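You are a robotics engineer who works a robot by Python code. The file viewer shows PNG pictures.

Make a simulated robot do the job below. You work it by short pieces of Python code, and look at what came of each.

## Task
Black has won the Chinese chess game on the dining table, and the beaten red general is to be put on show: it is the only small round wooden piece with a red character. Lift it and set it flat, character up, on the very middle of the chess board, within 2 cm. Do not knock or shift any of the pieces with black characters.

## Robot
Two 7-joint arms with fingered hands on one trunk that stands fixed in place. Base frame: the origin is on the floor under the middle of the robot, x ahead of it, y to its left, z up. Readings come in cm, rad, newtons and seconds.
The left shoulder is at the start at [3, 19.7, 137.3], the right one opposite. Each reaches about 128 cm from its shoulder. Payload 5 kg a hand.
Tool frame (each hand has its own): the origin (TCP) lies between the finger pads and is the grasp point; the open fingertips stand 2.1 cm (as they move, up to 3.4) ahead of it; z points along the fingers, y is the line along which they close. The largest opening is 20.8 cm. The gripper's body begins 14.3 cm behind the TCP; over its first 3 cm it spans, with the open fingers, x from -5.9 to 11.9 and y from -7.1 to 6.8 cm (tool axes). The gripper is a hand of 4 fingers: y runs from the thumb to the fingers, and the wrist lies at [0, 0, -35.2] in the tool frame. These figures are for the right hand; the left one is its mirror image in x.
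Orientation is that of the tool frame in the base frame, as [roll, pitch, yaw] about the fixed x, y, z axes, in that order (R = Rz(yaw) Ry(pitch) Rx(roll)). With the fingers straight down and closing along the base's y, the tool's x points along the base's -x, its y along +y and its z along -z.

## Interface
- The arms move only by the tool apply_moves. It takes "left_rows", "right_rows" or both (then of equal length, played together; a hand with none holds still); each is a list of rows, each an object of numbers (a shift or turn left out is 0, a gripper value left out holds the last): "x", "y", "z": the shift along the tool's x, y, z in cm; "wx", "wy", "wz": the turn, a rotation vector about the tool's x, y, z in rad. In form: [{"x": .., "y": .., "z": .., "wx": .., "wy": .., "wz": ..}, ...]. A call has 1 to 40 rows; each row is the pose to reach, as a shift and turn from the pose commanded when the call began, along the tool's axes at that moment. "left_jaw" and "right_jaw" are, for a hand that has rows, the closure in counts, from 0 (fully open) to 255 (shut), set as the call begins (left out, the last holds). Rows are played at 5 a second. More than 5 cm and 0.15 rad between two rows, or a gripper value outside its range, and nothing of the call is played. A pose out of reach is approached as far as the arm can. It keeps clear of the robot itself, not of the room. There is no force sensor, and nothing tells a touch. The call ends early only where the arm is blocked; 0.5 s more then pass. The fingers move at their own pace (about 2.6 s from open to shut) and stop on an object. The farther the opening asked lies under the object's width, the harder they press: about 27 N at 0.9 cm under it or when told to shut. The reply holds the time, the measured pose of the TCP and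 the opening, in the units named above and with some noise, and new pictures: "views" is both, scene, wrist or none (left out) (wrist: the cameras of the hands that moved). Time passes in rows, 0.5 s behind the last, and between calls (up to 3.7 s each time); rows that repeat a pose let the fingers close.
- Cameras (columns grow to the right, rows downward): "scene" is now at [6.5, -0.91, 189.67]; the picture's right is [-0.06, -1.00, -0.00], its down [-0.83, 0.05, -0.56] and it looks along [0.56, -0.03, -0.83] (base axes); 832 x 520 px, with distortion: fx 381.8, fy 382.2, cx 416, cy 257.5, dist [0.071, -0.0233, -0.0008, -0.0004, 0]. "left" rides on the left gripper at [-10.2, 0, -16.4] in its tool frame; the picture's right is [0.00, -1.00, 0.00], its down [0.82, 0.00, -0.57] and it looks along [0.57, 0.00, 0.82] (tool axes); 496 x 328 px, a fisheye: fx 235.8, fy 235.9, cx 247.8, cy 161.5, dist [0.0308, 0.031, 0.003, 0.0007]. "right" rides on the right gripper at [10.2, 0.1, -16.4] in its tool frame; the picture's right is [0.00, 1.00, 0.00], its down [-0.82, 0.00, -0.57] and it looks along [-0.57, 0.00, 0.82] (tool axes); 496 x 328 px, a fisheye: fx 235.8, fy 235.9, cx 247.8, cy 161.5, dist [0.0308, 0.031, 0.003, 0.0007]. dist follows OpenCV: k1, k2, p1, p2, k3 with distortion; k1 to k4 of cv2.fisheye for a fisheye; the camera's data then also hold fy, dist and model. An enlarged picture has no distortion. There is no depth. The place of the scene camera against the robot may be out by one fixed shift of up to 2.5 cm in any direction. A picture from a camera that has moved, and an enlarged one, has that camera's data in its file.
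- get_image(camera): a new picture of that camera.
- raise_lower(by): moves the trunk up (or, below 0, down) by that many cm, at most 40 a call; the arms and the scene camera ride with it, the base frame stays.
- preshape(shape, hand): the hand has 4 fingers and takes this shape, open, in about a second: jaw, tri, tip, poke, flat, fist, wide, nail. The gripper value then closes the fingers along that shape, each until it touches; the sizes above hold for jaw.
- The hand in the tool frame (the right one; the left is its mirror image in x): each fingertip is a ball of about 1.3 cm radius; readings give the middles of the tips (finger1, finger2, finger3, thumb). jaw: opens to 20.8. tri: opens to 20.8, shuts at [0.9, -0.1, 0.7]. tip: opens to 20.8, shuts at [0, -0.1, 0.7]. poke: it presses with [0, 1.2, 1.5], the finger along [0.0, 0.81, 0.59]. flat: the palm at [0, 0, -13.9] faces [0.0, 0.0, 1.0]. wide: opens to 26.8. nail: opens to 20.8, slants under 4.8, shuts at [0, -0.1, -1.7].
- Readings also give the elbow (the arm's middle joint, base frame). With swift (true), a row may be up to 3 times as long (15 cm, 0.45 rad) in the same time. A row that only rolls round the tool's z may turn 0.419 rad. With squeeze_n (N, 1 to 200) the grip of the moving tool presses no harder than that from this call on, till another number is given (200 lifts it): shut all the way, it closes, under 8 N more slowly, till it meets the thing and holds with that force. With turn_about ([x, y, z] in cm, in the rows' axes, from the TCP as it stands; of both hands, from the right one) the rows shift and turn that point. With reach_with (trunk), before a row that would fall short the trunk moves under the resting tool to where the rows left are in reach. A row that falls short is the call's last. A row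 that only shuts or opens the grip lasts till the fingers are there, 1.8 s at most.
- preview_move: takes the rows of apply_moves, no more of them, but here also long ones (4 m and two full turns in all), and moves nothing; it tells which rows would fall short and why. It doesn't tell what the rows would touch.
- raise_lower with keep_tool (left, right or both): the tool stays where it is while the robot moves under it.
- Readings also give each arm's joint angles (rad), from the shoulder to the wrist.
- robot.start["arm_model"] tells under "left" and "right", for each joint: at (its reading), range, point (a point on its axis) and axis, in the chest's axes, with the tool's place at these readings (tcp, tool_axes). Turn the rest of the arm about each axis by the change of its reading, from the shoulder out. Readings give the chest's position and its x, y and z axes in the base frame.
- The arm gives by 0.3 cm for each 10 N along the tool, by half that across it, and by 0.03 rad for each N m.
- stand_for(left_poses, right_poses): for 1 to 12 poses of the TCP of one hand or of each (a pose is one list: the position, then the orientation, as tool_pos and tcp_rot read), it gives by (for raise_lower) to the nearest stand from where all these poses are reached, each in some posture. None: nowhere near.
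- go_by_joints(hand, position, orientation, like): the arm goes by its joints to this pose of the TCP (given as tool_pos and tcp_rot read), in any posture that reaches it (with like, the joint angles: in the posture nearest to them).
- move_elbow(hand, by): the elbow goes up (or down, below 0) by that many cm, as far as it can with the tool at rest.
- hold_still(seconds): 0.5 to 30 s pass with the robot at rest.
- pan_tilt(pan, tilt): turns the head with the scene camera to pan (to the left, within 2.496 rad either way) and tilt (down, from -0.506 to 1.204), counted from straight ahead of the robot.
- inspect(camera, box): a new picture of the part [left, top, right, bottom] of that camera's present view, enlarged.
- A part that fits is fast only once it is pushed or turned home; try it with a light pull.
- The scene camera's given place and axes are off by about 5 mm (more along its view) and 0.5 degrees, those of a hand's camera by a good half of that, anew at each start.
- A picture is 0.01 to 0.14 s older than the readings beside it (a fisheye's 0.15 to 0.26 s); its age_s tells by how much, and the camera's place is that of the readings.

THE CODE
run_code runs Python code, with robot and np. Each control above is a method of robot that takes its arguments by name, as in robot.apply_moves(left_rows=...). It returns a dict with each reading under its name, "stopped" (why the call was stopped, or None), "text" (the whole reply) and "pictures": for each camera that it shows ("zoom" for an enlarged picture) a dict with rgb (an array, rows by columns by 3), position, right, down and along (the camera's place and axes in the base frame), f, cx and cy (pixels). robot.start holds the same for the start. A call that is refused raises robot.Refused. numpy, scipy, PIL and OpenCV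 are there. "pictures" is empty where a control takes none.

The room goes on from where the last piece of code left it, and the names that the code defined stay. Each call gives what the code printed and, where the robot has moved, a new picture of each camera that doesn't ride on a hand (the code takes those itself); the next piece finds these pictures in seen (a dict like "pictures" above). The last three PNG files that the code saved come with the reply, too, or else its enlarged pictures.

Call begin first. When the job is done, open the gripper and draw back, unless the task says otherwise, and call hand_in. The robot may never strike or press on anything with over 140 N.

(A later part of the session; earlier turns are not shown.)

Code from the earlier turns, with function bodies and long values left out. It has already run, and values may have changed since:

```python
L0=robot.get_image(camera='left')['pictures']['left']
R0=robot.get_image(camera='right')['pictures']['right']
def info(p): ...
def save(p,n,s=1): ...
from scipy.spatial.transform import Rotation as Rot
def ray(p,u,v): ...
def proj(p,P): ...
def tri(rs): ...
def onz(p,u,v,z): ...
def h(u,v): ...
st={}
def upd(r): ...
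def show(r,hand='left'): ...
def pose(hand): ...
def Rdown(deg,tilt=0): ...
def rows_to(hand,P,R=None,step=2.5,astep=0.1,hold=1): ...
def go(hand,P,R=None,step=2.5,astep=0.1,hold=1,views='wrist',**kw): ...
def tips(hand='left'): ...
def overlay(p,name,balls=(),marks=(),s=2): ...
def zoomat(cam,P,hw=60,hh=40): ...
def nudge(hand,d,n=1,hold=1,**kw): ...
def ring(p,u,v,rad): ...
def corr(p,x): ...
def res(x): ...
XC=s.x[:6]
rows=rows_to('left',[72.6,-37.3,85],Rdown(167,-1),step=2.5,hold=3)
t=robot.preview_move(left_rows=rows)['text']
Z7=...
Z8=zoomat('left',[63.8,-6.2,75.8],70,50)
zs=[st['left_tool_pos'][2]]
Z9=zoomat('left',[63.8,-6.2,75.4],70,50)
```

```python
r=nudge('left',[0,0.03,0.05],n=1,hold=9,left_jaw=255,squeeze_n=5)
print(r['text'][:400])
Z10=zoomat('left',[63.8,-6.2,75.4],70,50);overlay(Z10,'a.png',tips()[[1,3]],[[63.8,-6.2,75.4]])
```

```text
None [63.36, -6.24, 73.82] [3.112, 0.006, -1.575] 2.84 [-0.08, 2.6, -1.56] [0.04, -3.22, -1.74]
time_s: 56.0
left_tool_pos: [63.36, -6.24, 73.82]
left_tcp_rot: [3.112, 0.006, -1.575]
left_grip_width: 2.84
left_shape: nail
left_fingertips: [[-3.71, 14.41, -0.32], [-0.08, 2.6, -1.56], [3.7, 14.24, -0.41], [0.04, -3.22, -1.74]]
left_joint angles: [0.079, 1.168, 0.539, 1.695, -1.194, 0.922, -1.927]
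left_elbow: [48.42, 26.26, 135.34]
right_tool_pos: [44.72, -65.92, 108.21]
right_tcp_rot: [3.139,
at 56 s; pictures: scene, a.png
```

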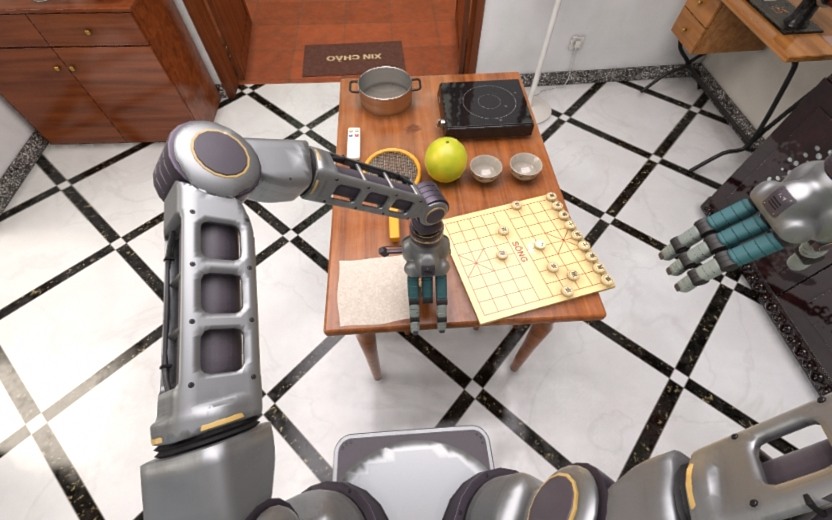

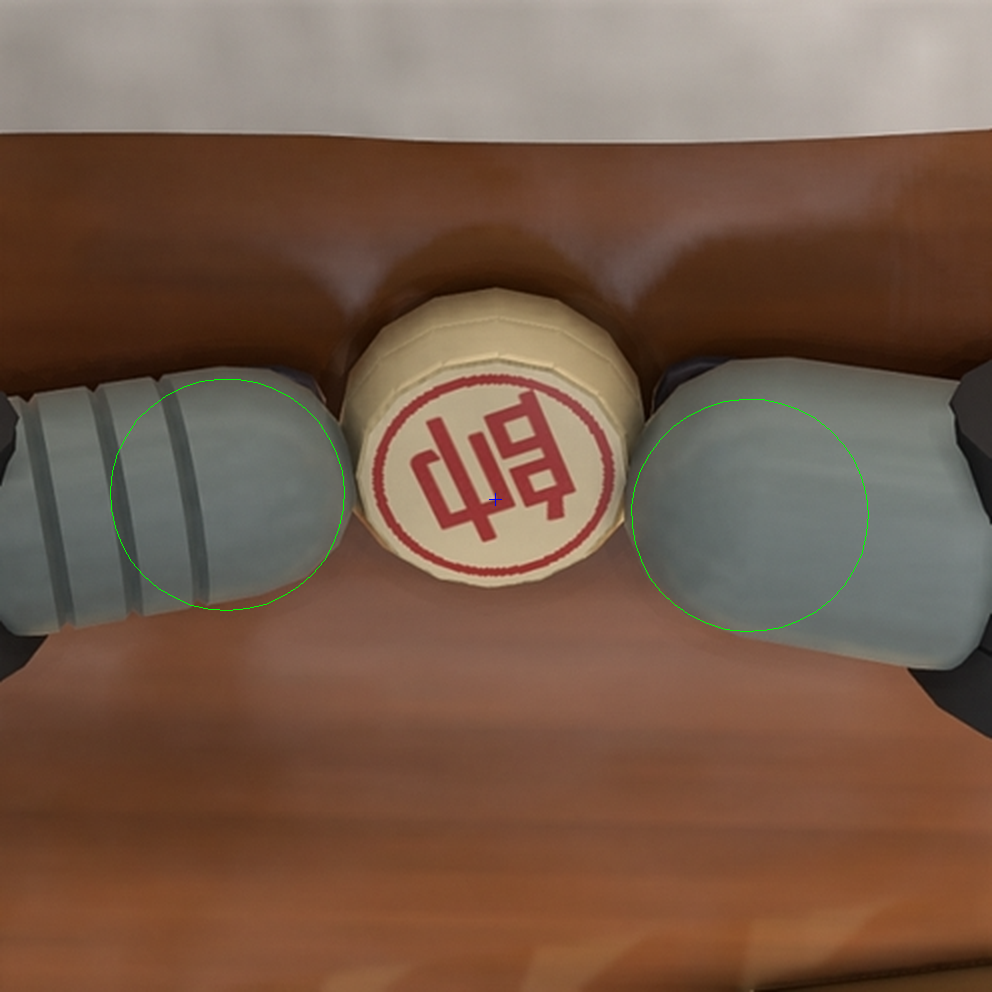

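```python
r=nudge('left',[0,0,2.4],n=3,hold=3);print(st['left_fingertips'])
Z11=zoomat('left',tips()[[1,3]].mean(0),70,50);overlay(Z11,'a.png',tips()[[1,3]])
L11=robot.get_image(camera='left')['pictures']['left'];save(L11,'b.png',2)
print(tips())
```

```text
None [63.59, -6.19, 76.06] [3.123, 0.002, -1.568] 2.83 [-0.08, 2.6, -1.56] [0.04, -3.22, -1.74]
[[-3.75, 14.03, -0.11], [-0.08, 2.6, -1.56], [3.64, 13.16, 0.2], [0.04, -3.22, -1.74]]
[[49.55 -2.48 76.44]
 [61.02 -6.12 77.67]
 [50.44 -9.87 76.1 ]
 [66.84 -6.22 77.74]]
at 57 s; pictures: scene, a.png, b.png
```

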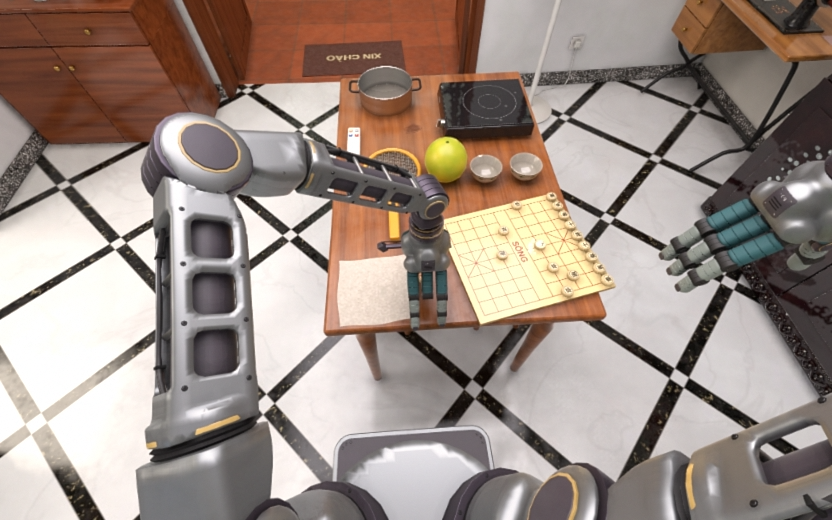

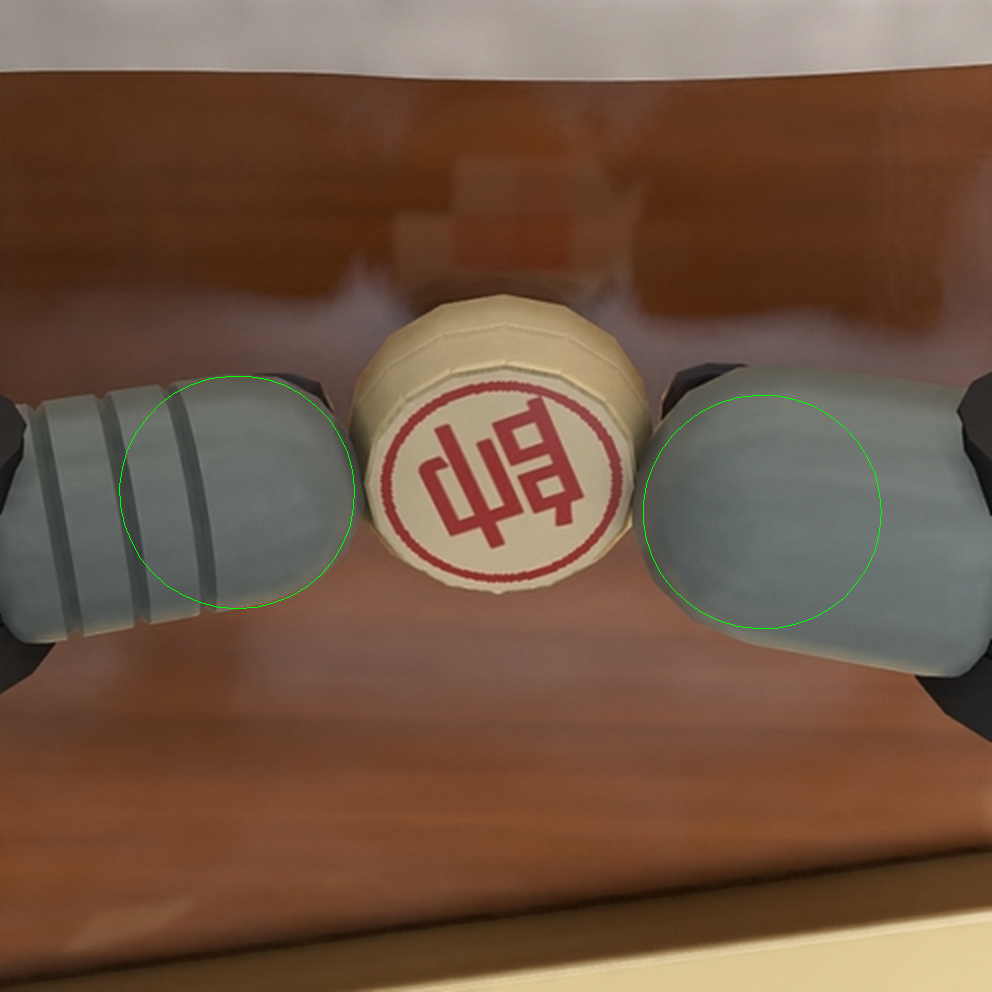

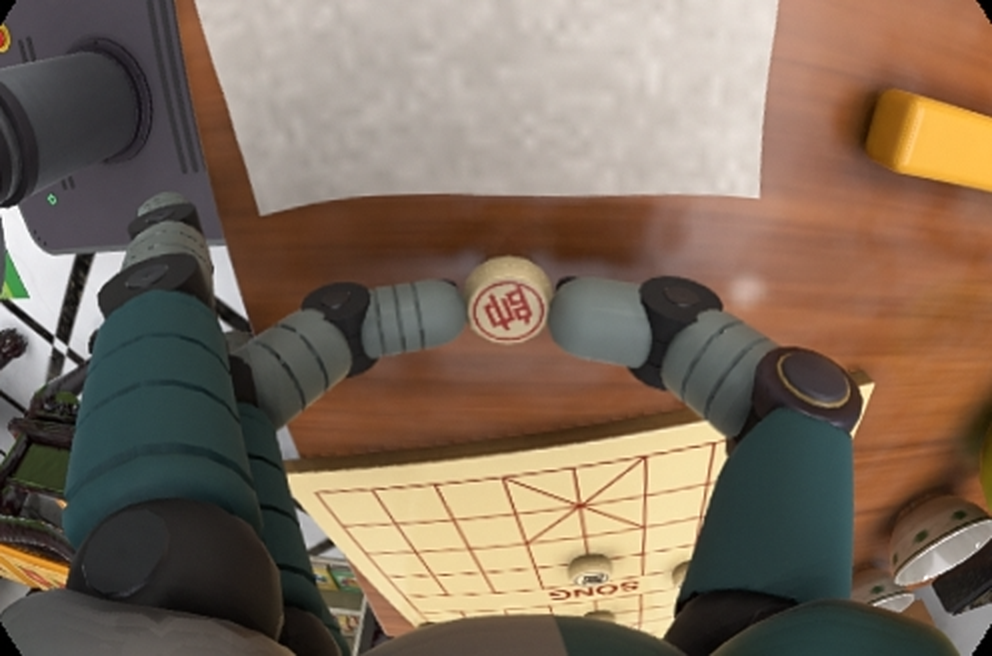

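```python
for i in range(3):
    r=upd(robot.hold_still(seconds=1.0));print(st['left_tool_pos'],st['left_grip_width'],st['left_fingertips'])
ZS=zoomat('scene',[58,-6,78],45,45);save(ZS,'a.png')
```

```text
[63.58, -6.19, 76.07] 2.83 [[-3.75, 14.03, -0.11], [-0.08, 2.6, -1.56], [3.64, 13.16, 0.2], [0.04, -3.22, -1.74]]
[63.58, -6.19, 76.07] 2.83 [[-3.75, 14.03, -0.11], [-0.08, 2.6, -1.56], [3.64, 13.16, 0.2], [0.04, -3.22, -1.74]]
[63.58, -6.19, 76.07] 2.83 [[-3.75, 14.03, -0.11], [-0.08, 2.6, -1.56], [3.64, 13.16, 0.2], [0.04, -3.22, -1.74]]
at 60 s; pictures: scene, a.png
```

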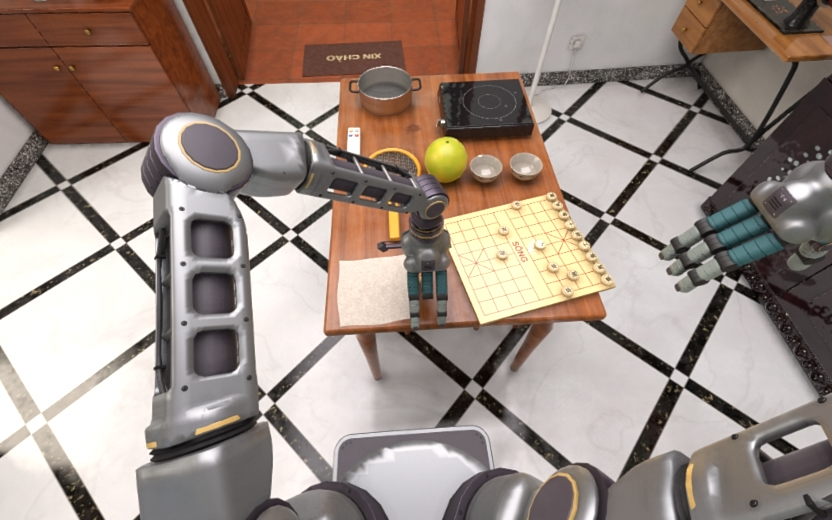

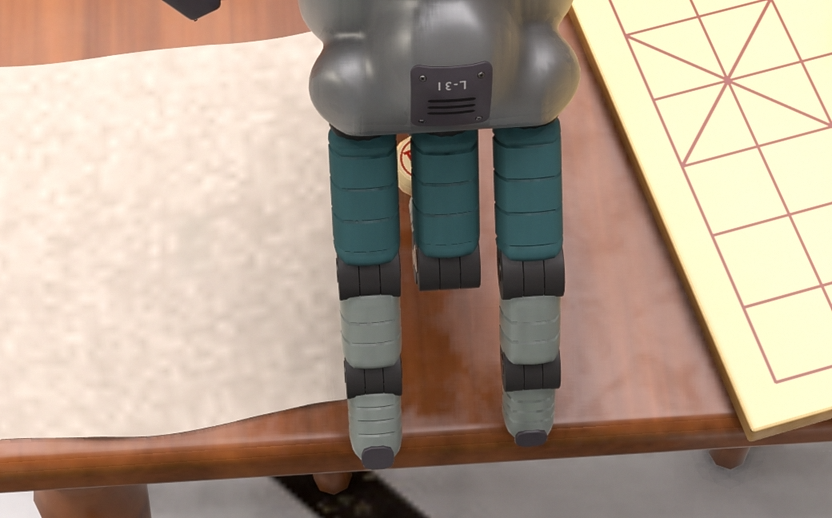

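```python
nudge('left',[-2.5,-0.2,0],n=3,hold=1)
nudge('left',[0,0,-1.9],n=4,hold=1)
nudge('left',[0,0,0],n=1,hold=8,left_jaw=226,squeeze_n=5);print(st['left_fingertips'])
Z12=zoomat('left',tips()[[1,3]].mean(0),70,50);overlay(Z12,'a.png',tips()[[1,3]])
print(tips())
```

```text
None [61.07, -6.36, 76.11] [3.125, 0.002, -1.567] 2.83 [-0.08, 2.6, -1.56] [0.04, -3.22, -1.74]
None [61.32, -6.5, 74.05] [3.122, 0.003, -1.567] 2.83 [-0.08, 2.6, -1.56] [0.04, -3.22, -1.74]
None [61.3, -6.5, 74.08] [3.124, 0.002, -1.568] 2.79 [-0.02, 2.57, -1.5] [0.04, -3.22, -1.94]
[[-3.75, 14.03, -0.11], [-0.02, 2.57, -1.5], [3.64, 13.16, 0.2], [0.04, -3.22, -1.94]]
[[ 47.26  -2.79  74.44]
 [ 58.76  -6.49  75.63]
 [ 48.15 -10.18  74.1 ]
 [ 64.55  -6.53  75.96]]
at 65 s; pictures: scene, a.png
```

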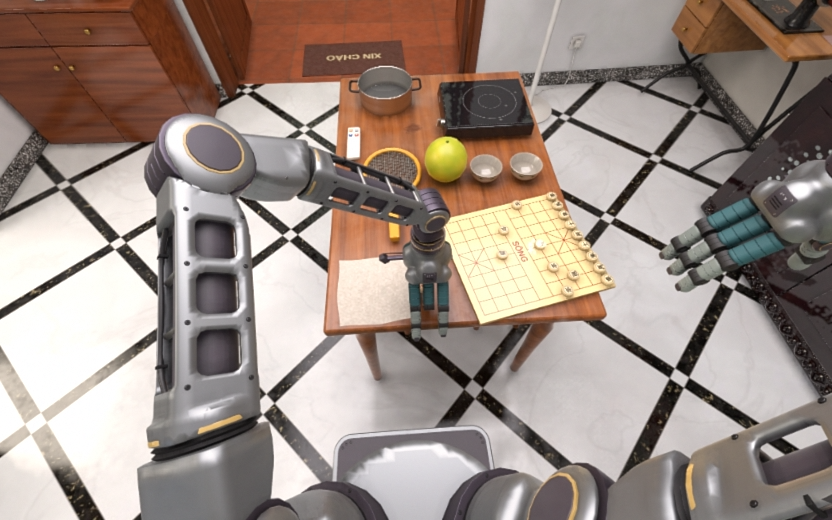

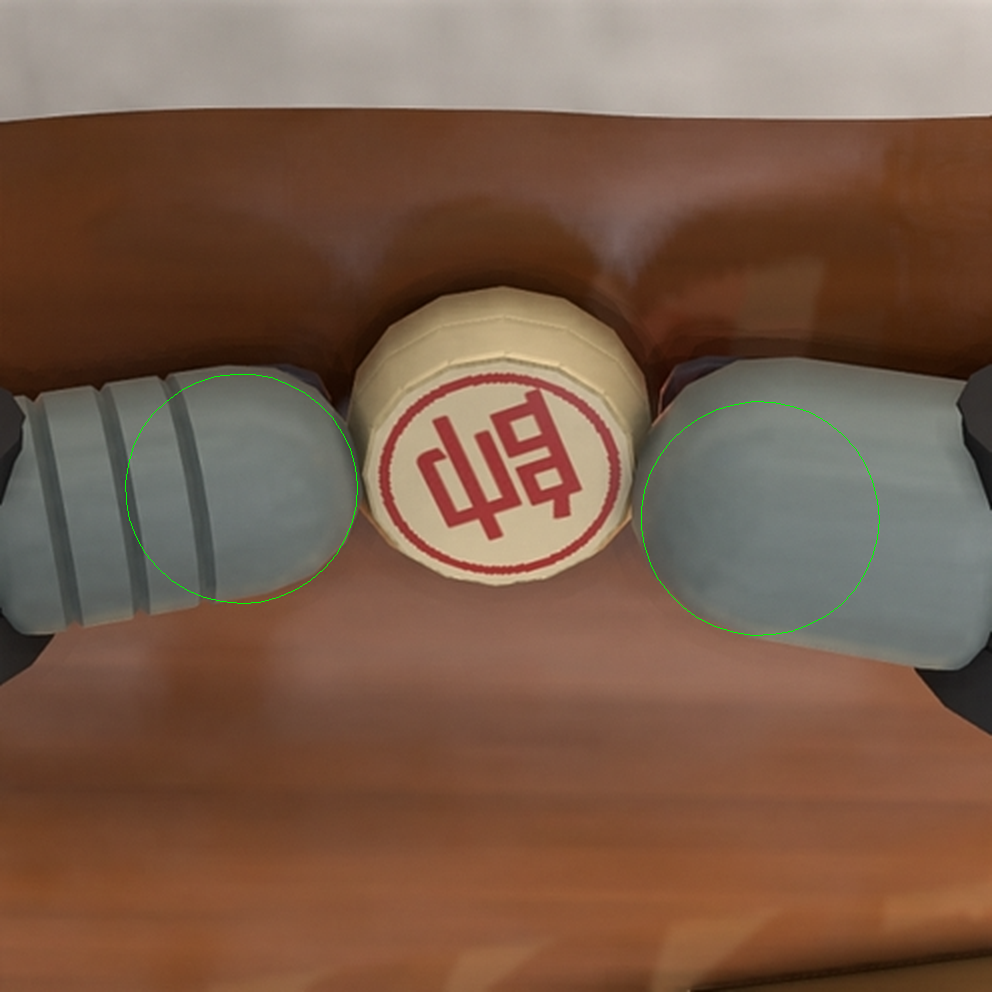

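```python
nudge('left',[0,0,-0.22],n=1,hold=1)
nudge('left',[0,0,0],n=1,hold=6,left_jaw=198);print(st['left_fingertips'])
Z13=zoomat('left',tips()[[1,3]].mean(0),70,50);overlay(Z13,'a.png',tips()[[1,3]])
print(tips())
```

```text
None [61.25, -6.28, 73.99] [3.123, 0.001, -1.567] 2.79 [-0.02, 2.57, -1.5] [-0.03, -3.08, -1.87]
None [61.24, -6.33, 73.97] [3.125, 0.003, -1.569] 4.7 [0.02, 3.62, -1.49] [-0.02, -3.89, -1.81]
[[-3.72, 16.38, -2.06], [0.02, 3.62, -1.49], [3.69, 16.38, -2.03], [-0.02, -3.89, -1.81]]
[[ 44.89  -2.65  76.31]
 [ 57.65  -6.36  75.52]
 [ 44.9  -10.06  76.26]
 [ 65.16  -6.31  75.72]]
at 67 s; pictures: scene, a.png
```

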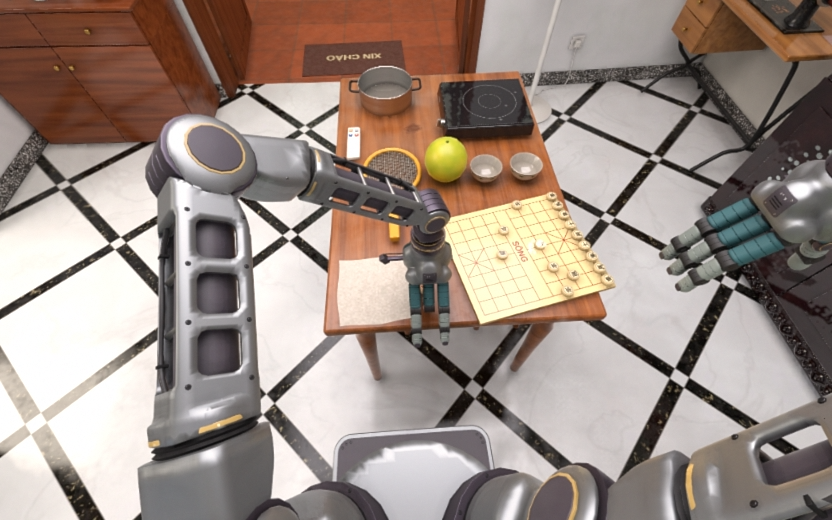

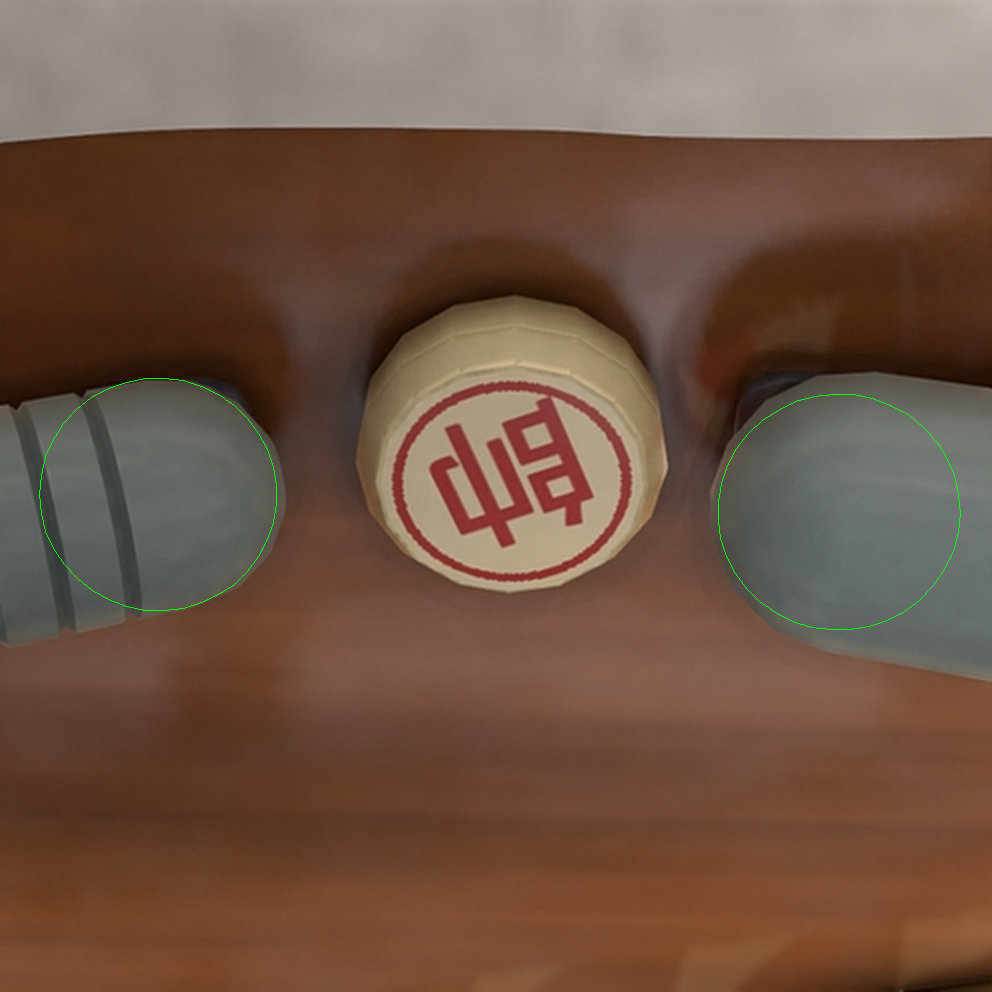

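```python
nudge('left',[0.1,0.05,-0.12],n=1,hold=1)
for j in (209,215,221):
    nudge('left',[0,0,0],n=1,hold=5,left_jaw=j,squeeze_n=5);print(j,st['left_fingertips'])
    if st['left_fingertips'][0][1]<15.8: break
Z14=zoomat('left',tips()[[1,3]].mean(0),70,50);overlay(Z14,'a.png',tips()[[1,3]])
```

```text
None [61.39, -6.38, 73.72] [3.122, 0.002, -1.567] 4.7 [0.02, 3.62, -1.49] [-0.02, -3.89, -1.81]
None [61.39, -6.38, 73.73] [3.125, 0.002, -1.566] 3.71 [-0.01, 3.06, -1.53] [0.01, -3.42, -1.79]
209 [[-3.72, 16.38, -2.06], [-0.01, 3.06, -1.53], [3.71, 16.41, -1.88], [0.01, -3.42, -1.79]]
None [61.39, -6.38, 73.77] [3.125, 0.002, -1.566] 3.02 [-0.01, 2.77, -1.54] [-0.02, -3.08, -1.76]
215 [[-3.63, 15.55, -1.21], [-0.01, 2.77, -1.54], [3.73, 15.25, -0.91], [-0.02, -3.08, -1.76]]
at 72 s; pictures: scene, a.png
```

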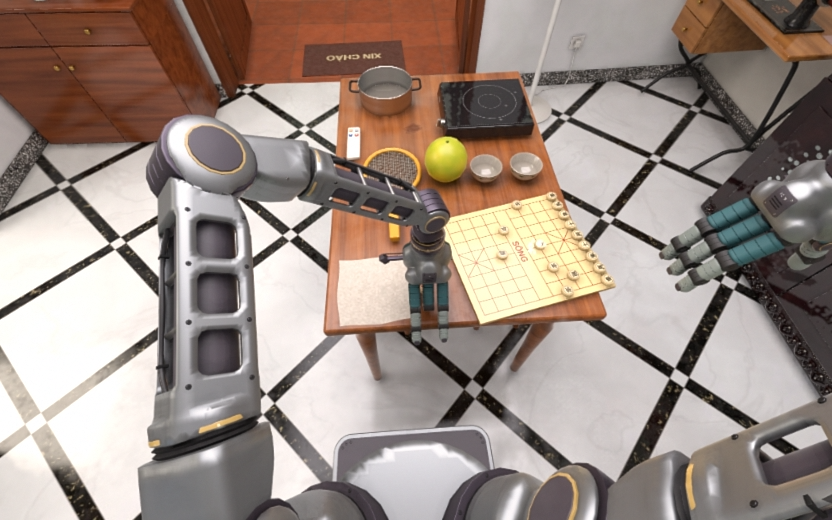

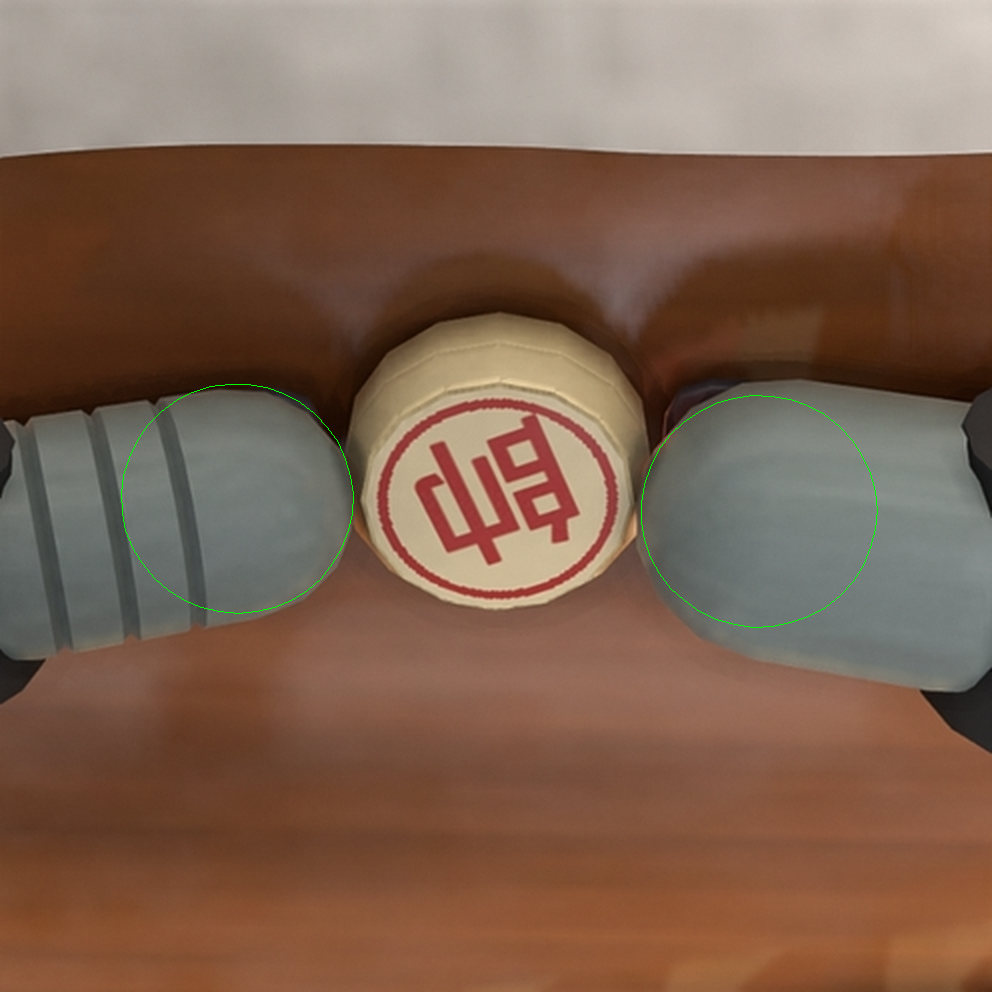

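```python
r=upd(robot.hold_still(seconds=1.0));print(st['left_grip_width'],st['left_fingertips'])
nudge('left',[0,0,1.5],n=3,hold=3);print(st['left_fingertips'])
r=upd(robot.hold_still(seconds=3.0));print(st['left_grip_width'],st['left_fingertips'])
Z15=zoomat('left',tips()[[1,3]].mean(0),70,50);overlay(Z15,'a.png',tips()[[1,3]]);print(tips())
```

```text
3.19 [[-3.67, 16.14, -1.71], [-0.03, 2.79, -1.64], [3.7, 15.79, -1.4], [0.02, -3.17, -1.89]]
None [61.34, -6.35, 75.3] [3.125, 0.002, -1.566] 3.28 [-0.03, 2.79, -1.57] [0.02, -3.17, -1.89]
[[-3.74, 16.03, -1.55], [-0.03, 2.79, -1.57], [3.71, 15.84, -1.44], [0.02, -3.17, -1.89]]
3.28 [[-3.74, 16.03, -1.55], [-0.03, 2.79, -1.57], [3.7, 16.49, -1.86], [0.02, -3.17, -1.89]]
[[ 45.32  -2.68  77.12]
 [ 58.58  -6.33  76.92]
 [ 44.9  -10.12  77.43]
 [ 64.54  -6.35  77.14]]
at 77 s; pictures: scene, a.png
```

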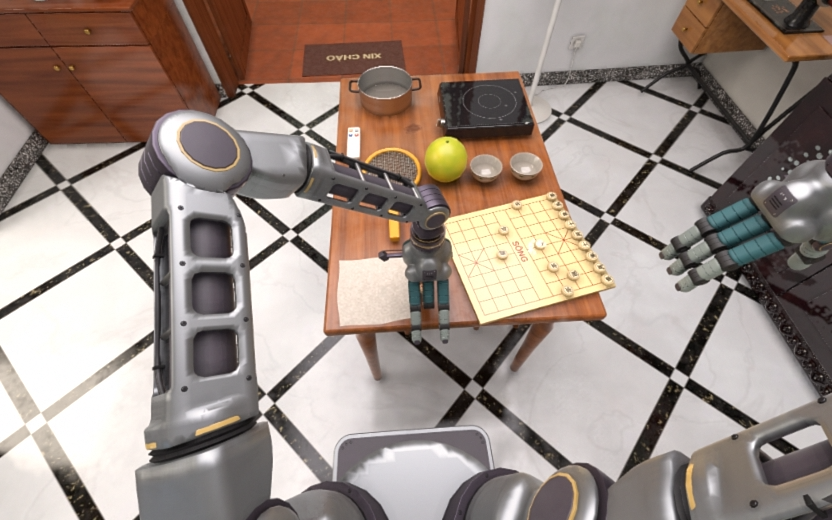

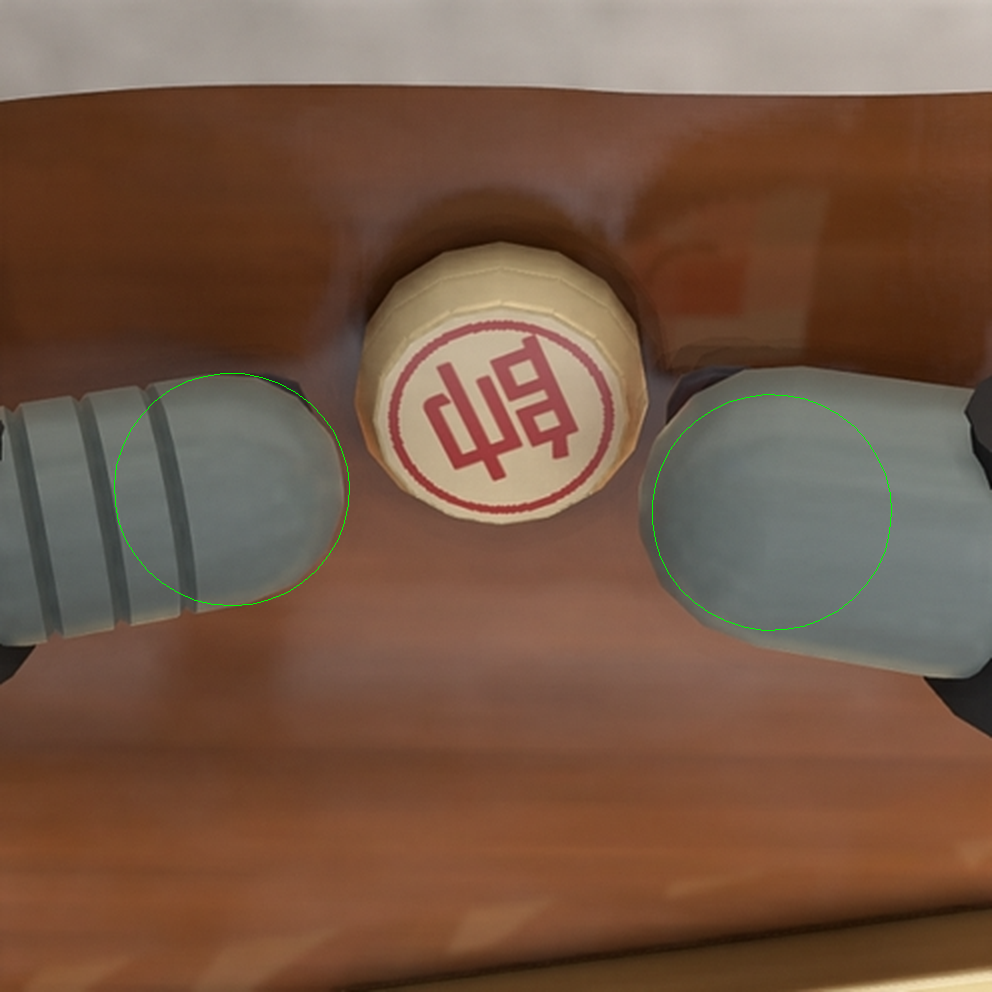

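```python
nudge('left',[0,0,0],n=1,hold=3,left_jaw=200)
nudge('left',[0.05,0.03,-1.5],n=4,hold=2)
print(tips())
nudge('left',[0,0,0],n=1,hold=10,left_jaw=255,squeeze_n=2.5);print(st['left_fingertips'])
r=upd(robot.hold_still(seconds=1.5));print(st['left_grip_width'],st['left_fingertips'])
Z16=zoomat('left',tips()[[1,3]].mean(0),70,50);overlay(Z16,'a.png',tips()[[1,3]]);print(tips())
```

```text
None [61.34, -6.34, 75.3] [3.125, 0.002, -1.566] 4.45 [0.0, 3.51, -1.6] [-0.03, -3.7, -1.87]
None [61.19, -6.28, 73.69] [3.125, 0.002, -1.566] 4.41 [0.0, 3.51, -1.6] [-0.03, -3.7, -1.87]
[[ 45.17  -2.62  75.51]
 [ 57.71  -6.3   75.35]
 [ 44.75 -10.06  75.82]
 [ 64.92  -6.24  75.5 ]]
None [61.19, -6.27, 73.69] [3.125, 0.002, -1.566] 2.94 [-0.08, 2.55, -1.51] [0.03, -3.17, -1.69]
[[-3.71, 14.93, -0.78], [-0.08, 2.55, -1.51], [3.7, 14.92, -0.83], [0.03, -3.17, -1.69]]
2.94 [[-3.71, 14.93, -0.78], [-0.08, 2.55, -1.51], [3.7, 14.92, -0.83], [0.03, -3.17, -1.69]]
[[ 46.26  -2.63  74.73]
 [ 58.67  -6.21  75.24]
 [ 46.3  -10.04  74.76]
 [ 64.39  -6.29  75.33]]
at 85 s; pictures: scene, a.png
```

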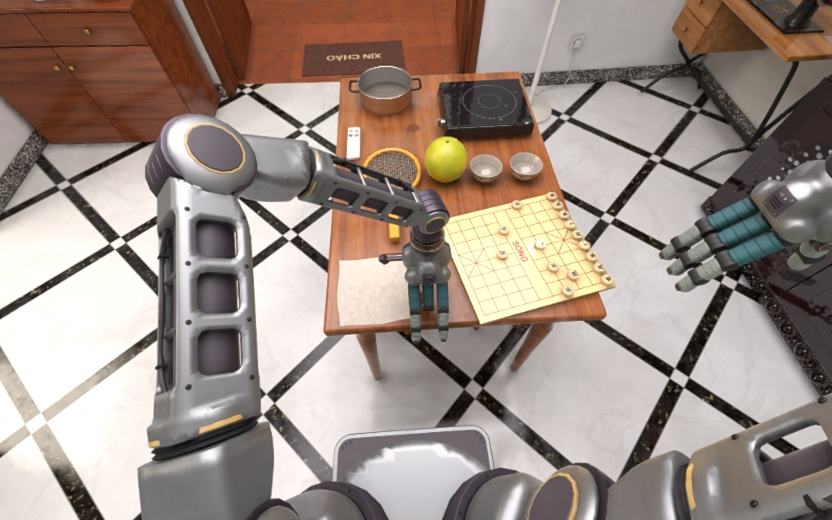

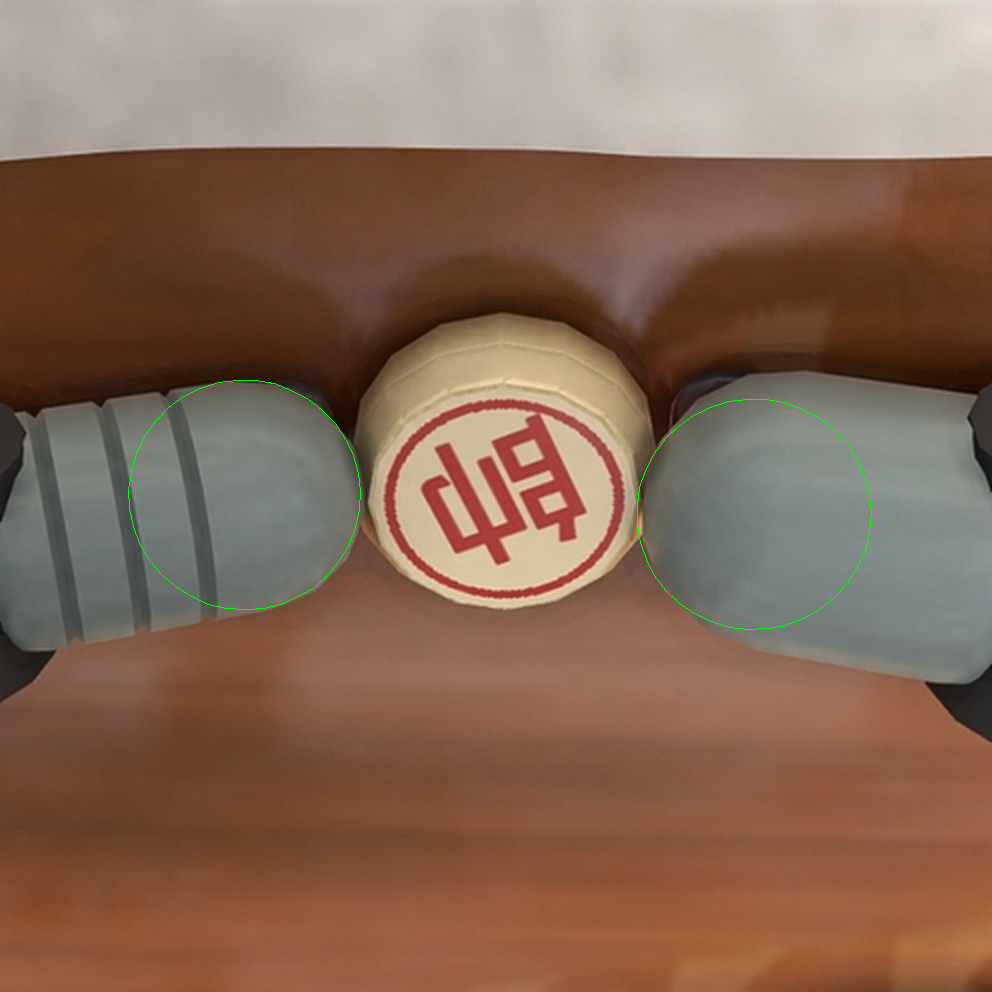

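```python
nudge('left',[0,0,2.0],n=4,hold=2);print(st['left_fingertips'])
Z17=zoomat('left',tips()[[1,3]].mean(0),70,50);overlay(Z17,'a.png',tips()[[1,3]],s=1.5)
r=upd(robot.apply_moves(left_rows=[dict(wx=-0.035),dict(wx=-0.07),dict(wx=-0.07)]));show(r)
r=upd(robot.hold_still(seconds=8));print(st['left_grip_width'],st['left_fingertips'])
Z18=zoomat('left',tips()[[1,3]].mean(0),70,50);overlay(Z18,'b.png',tips()[[1,3]],s=1.5);print(tips())
```

```text
None [61.24, -6.15, 75.71] [3.125, 0.002, -1.566] 2.93 [-0.08, 2.55, -1.51] [0.03, -3.17, -1.69]
[[-3.71, 14.93, -0.78], [-0.08, 2.55, -1.51], [3.7, 14.92, -0.83], [0.03, -3.17, -1.69]]
stopped None t 87.9
  tool_pos [61.54, -6.08, 75.83]
  tcp_rot [3.05, 0.0, -1.571]
  grip_width 2.93
  fingertips [[-3.71, 14.93, -0.78], [-0.08, 2.55, -1.51], [3.7, 14.92, -0.83], [0.03, -3.17, -1.69]]
  joint angles [0.091, 1.145, 0.569, 1.702, -1.11, 0.972, -1.972]
  elbow [48.09, 26.87, 136.07]
2.93 [[-3.71, 14.93, -0.78], [-0.08, 2.55, -1.51], [3.7, 14.92, -0.83], [0.03, -3.17, -1.69]]
[[46.73 -2.38 77.98]
 [59.13 -6.01 77.58]
 [46.75 -9.79 78.03]
 [64.84 -6.12 77.23]]
at 96 s; pictures: scene, a.png, b.png
```

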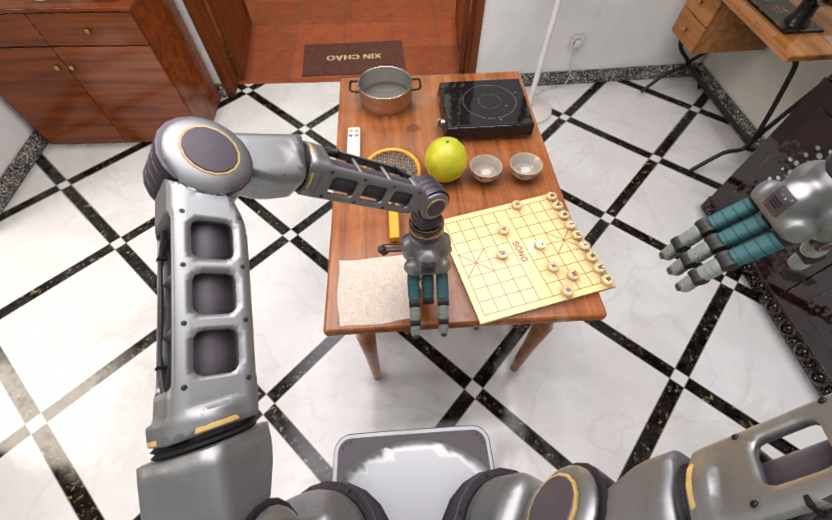

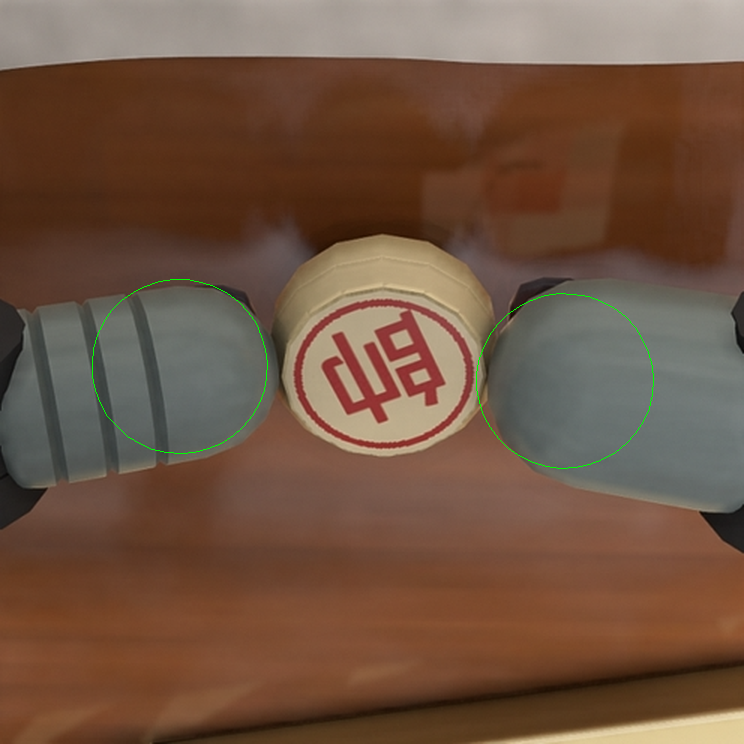

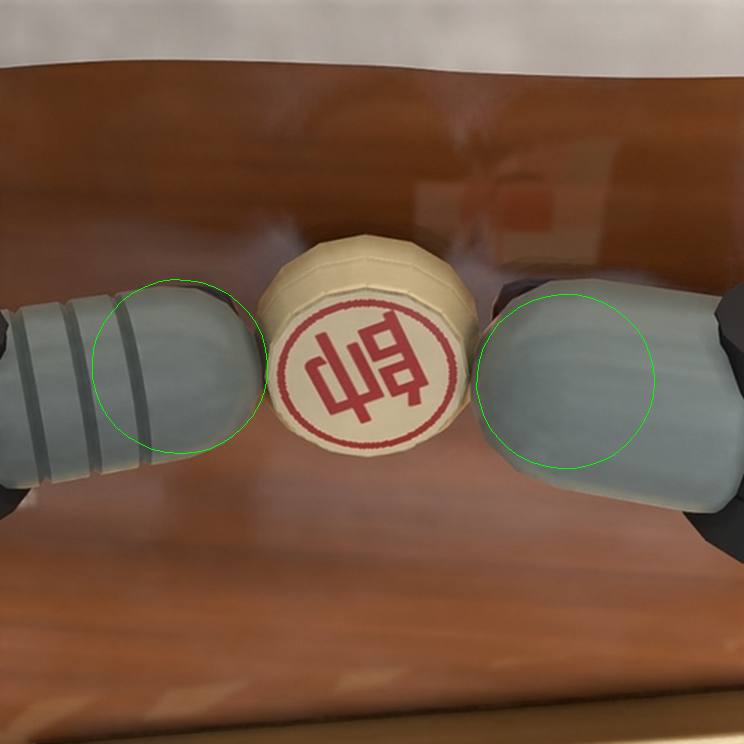

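```python
nudge('left',[0,0,5.3],n=6,hold=1)
r=upd(robot.raise_lower(by=-5.5,keep_tool='both'));show(r);print(r['chest position'],r['trunk travel left (down, up)'])
def Rplace(deg,tilt,lean):
    R=Rdown(deg,tilt)
    Ra=R*Rot.from_rotvec([0,np.radians(lean),0]);Rb=R*Rot.from_rotvec([0,-np.radians(lean),0])
    return Ra if Ra.apply([0,0,-1])[1]>Rb.apply([0,0,-1])[1] else Rb
RP_=Rplace(167,-4.2,2)
print(RP_.as_euler('xyz'),RP_.apply([0,0,-35.2]))
for P in ([72.0,-37.0,80.5],[72.0,-37.0,75.0],[72.5,-37.5,75.0]):
    print(P,robot.preview_move(left_rows=rows_to('left',P,RP_,step=2.5))['text'])
Z19=zoomat('left',tips()[[1,3]].mean(0),70,50);overlay(Z19,'a.png',tips()[[1,3]],s=1.5)
```

```text
None [61.36, -6.35, 81.15] [3.052, 0.001, -1.571] 2.93 [-0.08, 2.55, -1.51] [0.03, -3.17, -1.69]
stopped None t 99.0
  tool_pos [61.27, -6.38, 81.09]
  tcp_rot [3.051, 0.002, -1.572]
  grip_width 2.93
  fingertips [[-3.71, 14.93, -0.78], [-0.08, 2.55, -1.51], [3.7, 14.92, -0.83], [0.03, -3.17, -1.69]]
  joint angles [0.098, 1.011, 0.675, 1.728, -1.005, 1.094, -2.009]
  elbow [45.28, 28.79, 136.55]
[0.45, -0.31, 115.63] [-1.0, 48.0]
[ 3.07 -0.03 -1.8 ] [ 2.79  0.62 35.08]
[72.0, -37.0, 80.5] every row is in reach
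left fingertips at the last pose, as now bent (base frame): [[58.5, -30.0, 82.3], [69.7, -36.3, 82.4], [56.9, -37.2, 82.6], [75.4, -37.6, 82.2]]
[72.0, -37.0, 75.0] every row is in reach
left fingertips at the last pose, as now bent (base frame): [[58.5, -30.0, 76.8], [69.8, -36.3, 76.9], [56.9, -37.2, 77.1], [75.4, -37.6, 76.7]]
[72.5, -37.5, 75.0] every row is in reach
left fingertips at the last pose, as now bent (base frame): [[59.1, -30.5, 76.8], [70.3, -36.8, 76.9], [57.4, -37.7, 77.1], [75.9, -38.1, 76.7]]
at 99 s; pictures: scene, a.png
```

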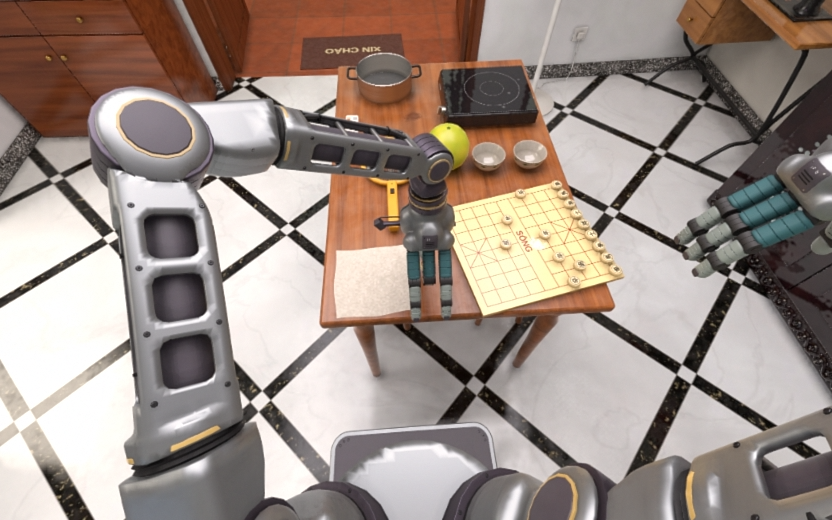

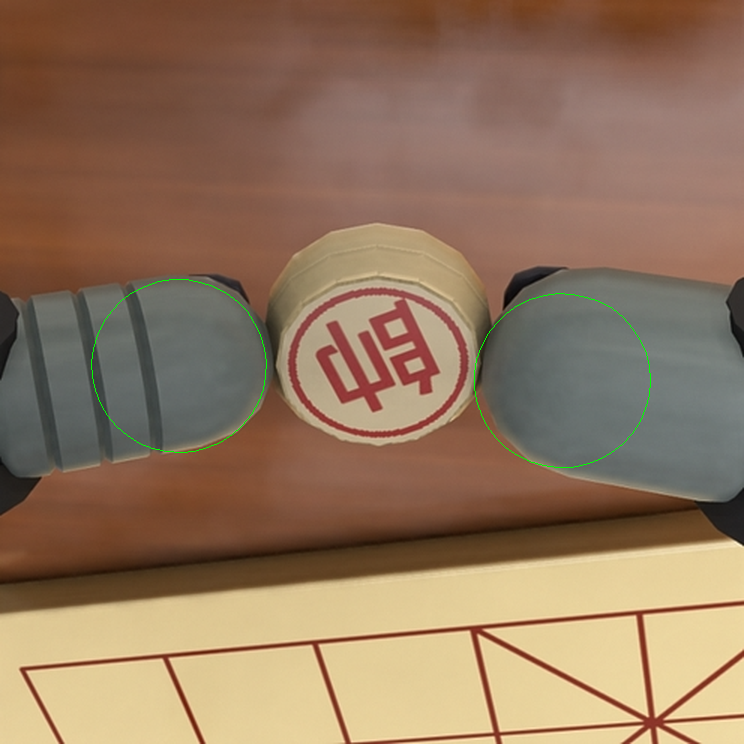

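```python
r=go('left',[63.5,-35,81],RP_,step=1.5,hold=1,views='none')
if r['stopped'] is None and st['left_grip_width']>2.5:
    r=go('left',[72.0,-37.0,80.5],RP_,step=0.8,hold=3,views='none')
Z20=zoomat('left',[72.35,-37.15,77],110,80);overlay(Z20,'a.png',tips()[[1,3]],[[72.35,-37.15,75.2]]);print(tips())
```

```text
stopped None t 103.6
  tool_pos [63.58, -34.88, 81.1]
  tcp_rot [3.076, -0.034, -1.789]
  grip_width 2.93
  fingertips [[-3.71, 14.93, -0.78], [-0.08, 2.55, -1.51], [3.7, 14.92, -0.83], [0.03, -3.17, -1.69]]
  joint angles [-0.328, 1.37, 0.714, 1.126, -0.984, 1.276, -2.173]
  elbow [47.32, 4.98, 127.82]
stopped None t 107.2
  tool_pos [72.18, -37.11, 80.42]
  tcp_rot [3.067, -0.032, -1.799]
  grip_width 2.96
  fingertips [[-3.71, 14.93, -0.78], [-0.08, 2.55, -1.51], [3.7, 14.92, -0.83], [0.03, -3.17, -1.69]]
  joint angles [-0.456, 1.571, 0.705, 0.569, -0.949, 1.45, -2.466]
  elbow [44.68, -3.75, 120.4]
[[ 58.59 -30.08  82.19]
 [ 69.84 -36.43  82.11]
 [ 56.92 -37.3   82.48]
 [ 75.39 -37.84  81.87]]
at 107 s; pictures: scene, a.png
```

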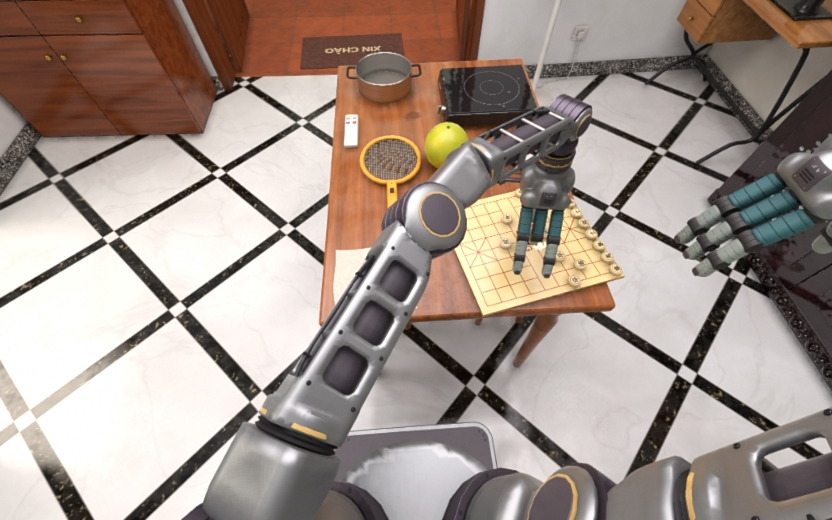

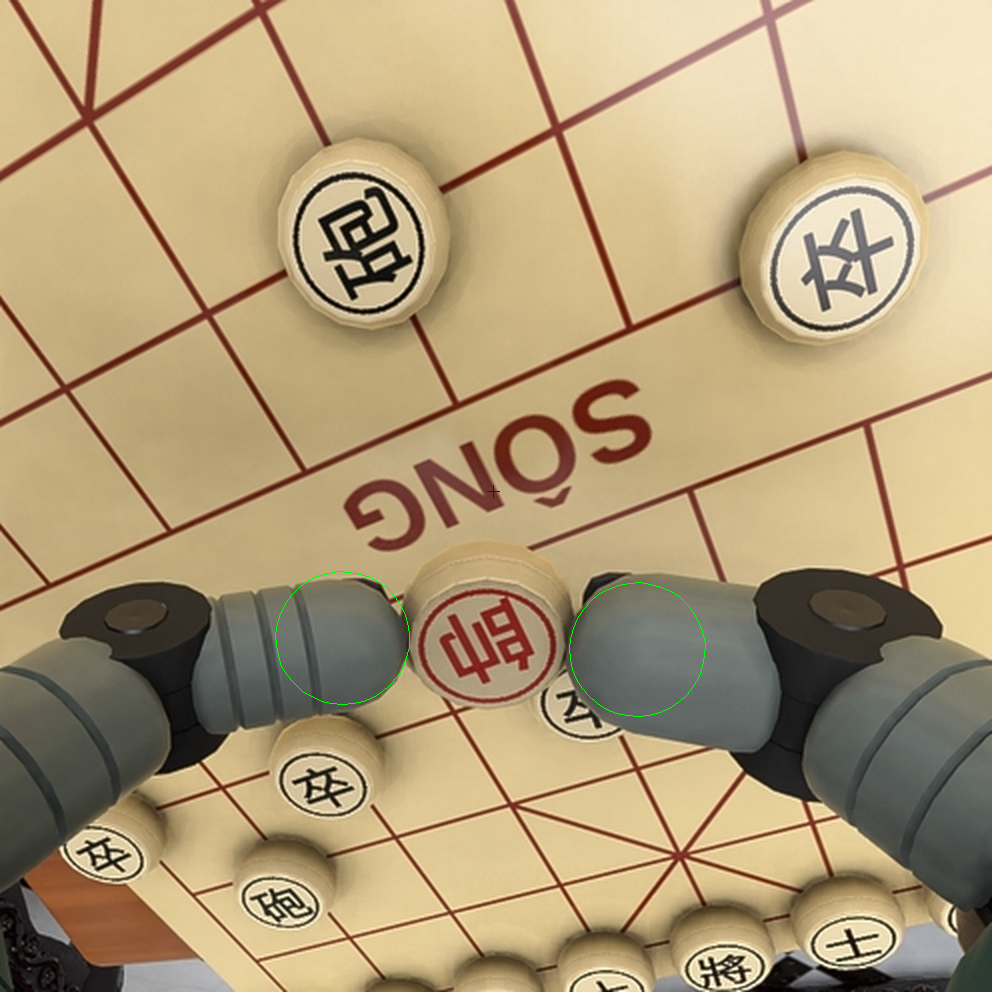

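```python
Z21=zoomat('left',tips()[[1,3]].mean(0),70,50);overlay(Z21,'a.png',tips()[[1,3]],s=1.5)
for q in (Z20,corr(Z20,XC)):
    for z in (75.0,75.3):
        a=onz(q,*h(456,404),z);a1=onz(q,*h(629,328),z);b1=onz(q,*h(690,490),z)
        print(z,a+(b1-a1)/2,np.linalg.norm(b1-a1),np.linalg.norm(a-a1))
    c=tips()[[1,3]].mean(0)
    print('piece',onz(q,*h(489,648),c[2]-0.1),c)
```

```text
75.0 [ 72.41 -36.95  75.  ] 4.423836123736802 4.398919502658461
75.3 [ 72.46 -36.81  75.3 ] 4.362422387636796 4.337851670599337
piece [ 72.56 -37.3   81.89] [ 72.61 -37.13  81.99]
75.0 [ 72.23 -37.41  75.  ] 4.325268973480594 4.309298152733919
75.3 [ 72.27 -37.28  75.3 ] 4.263795731690709 4.248051897550291
piece [ 72.47 -37.64  81.89] [ 72.61 -37.13  81.99]
at 107 s; pictures: a.png
```

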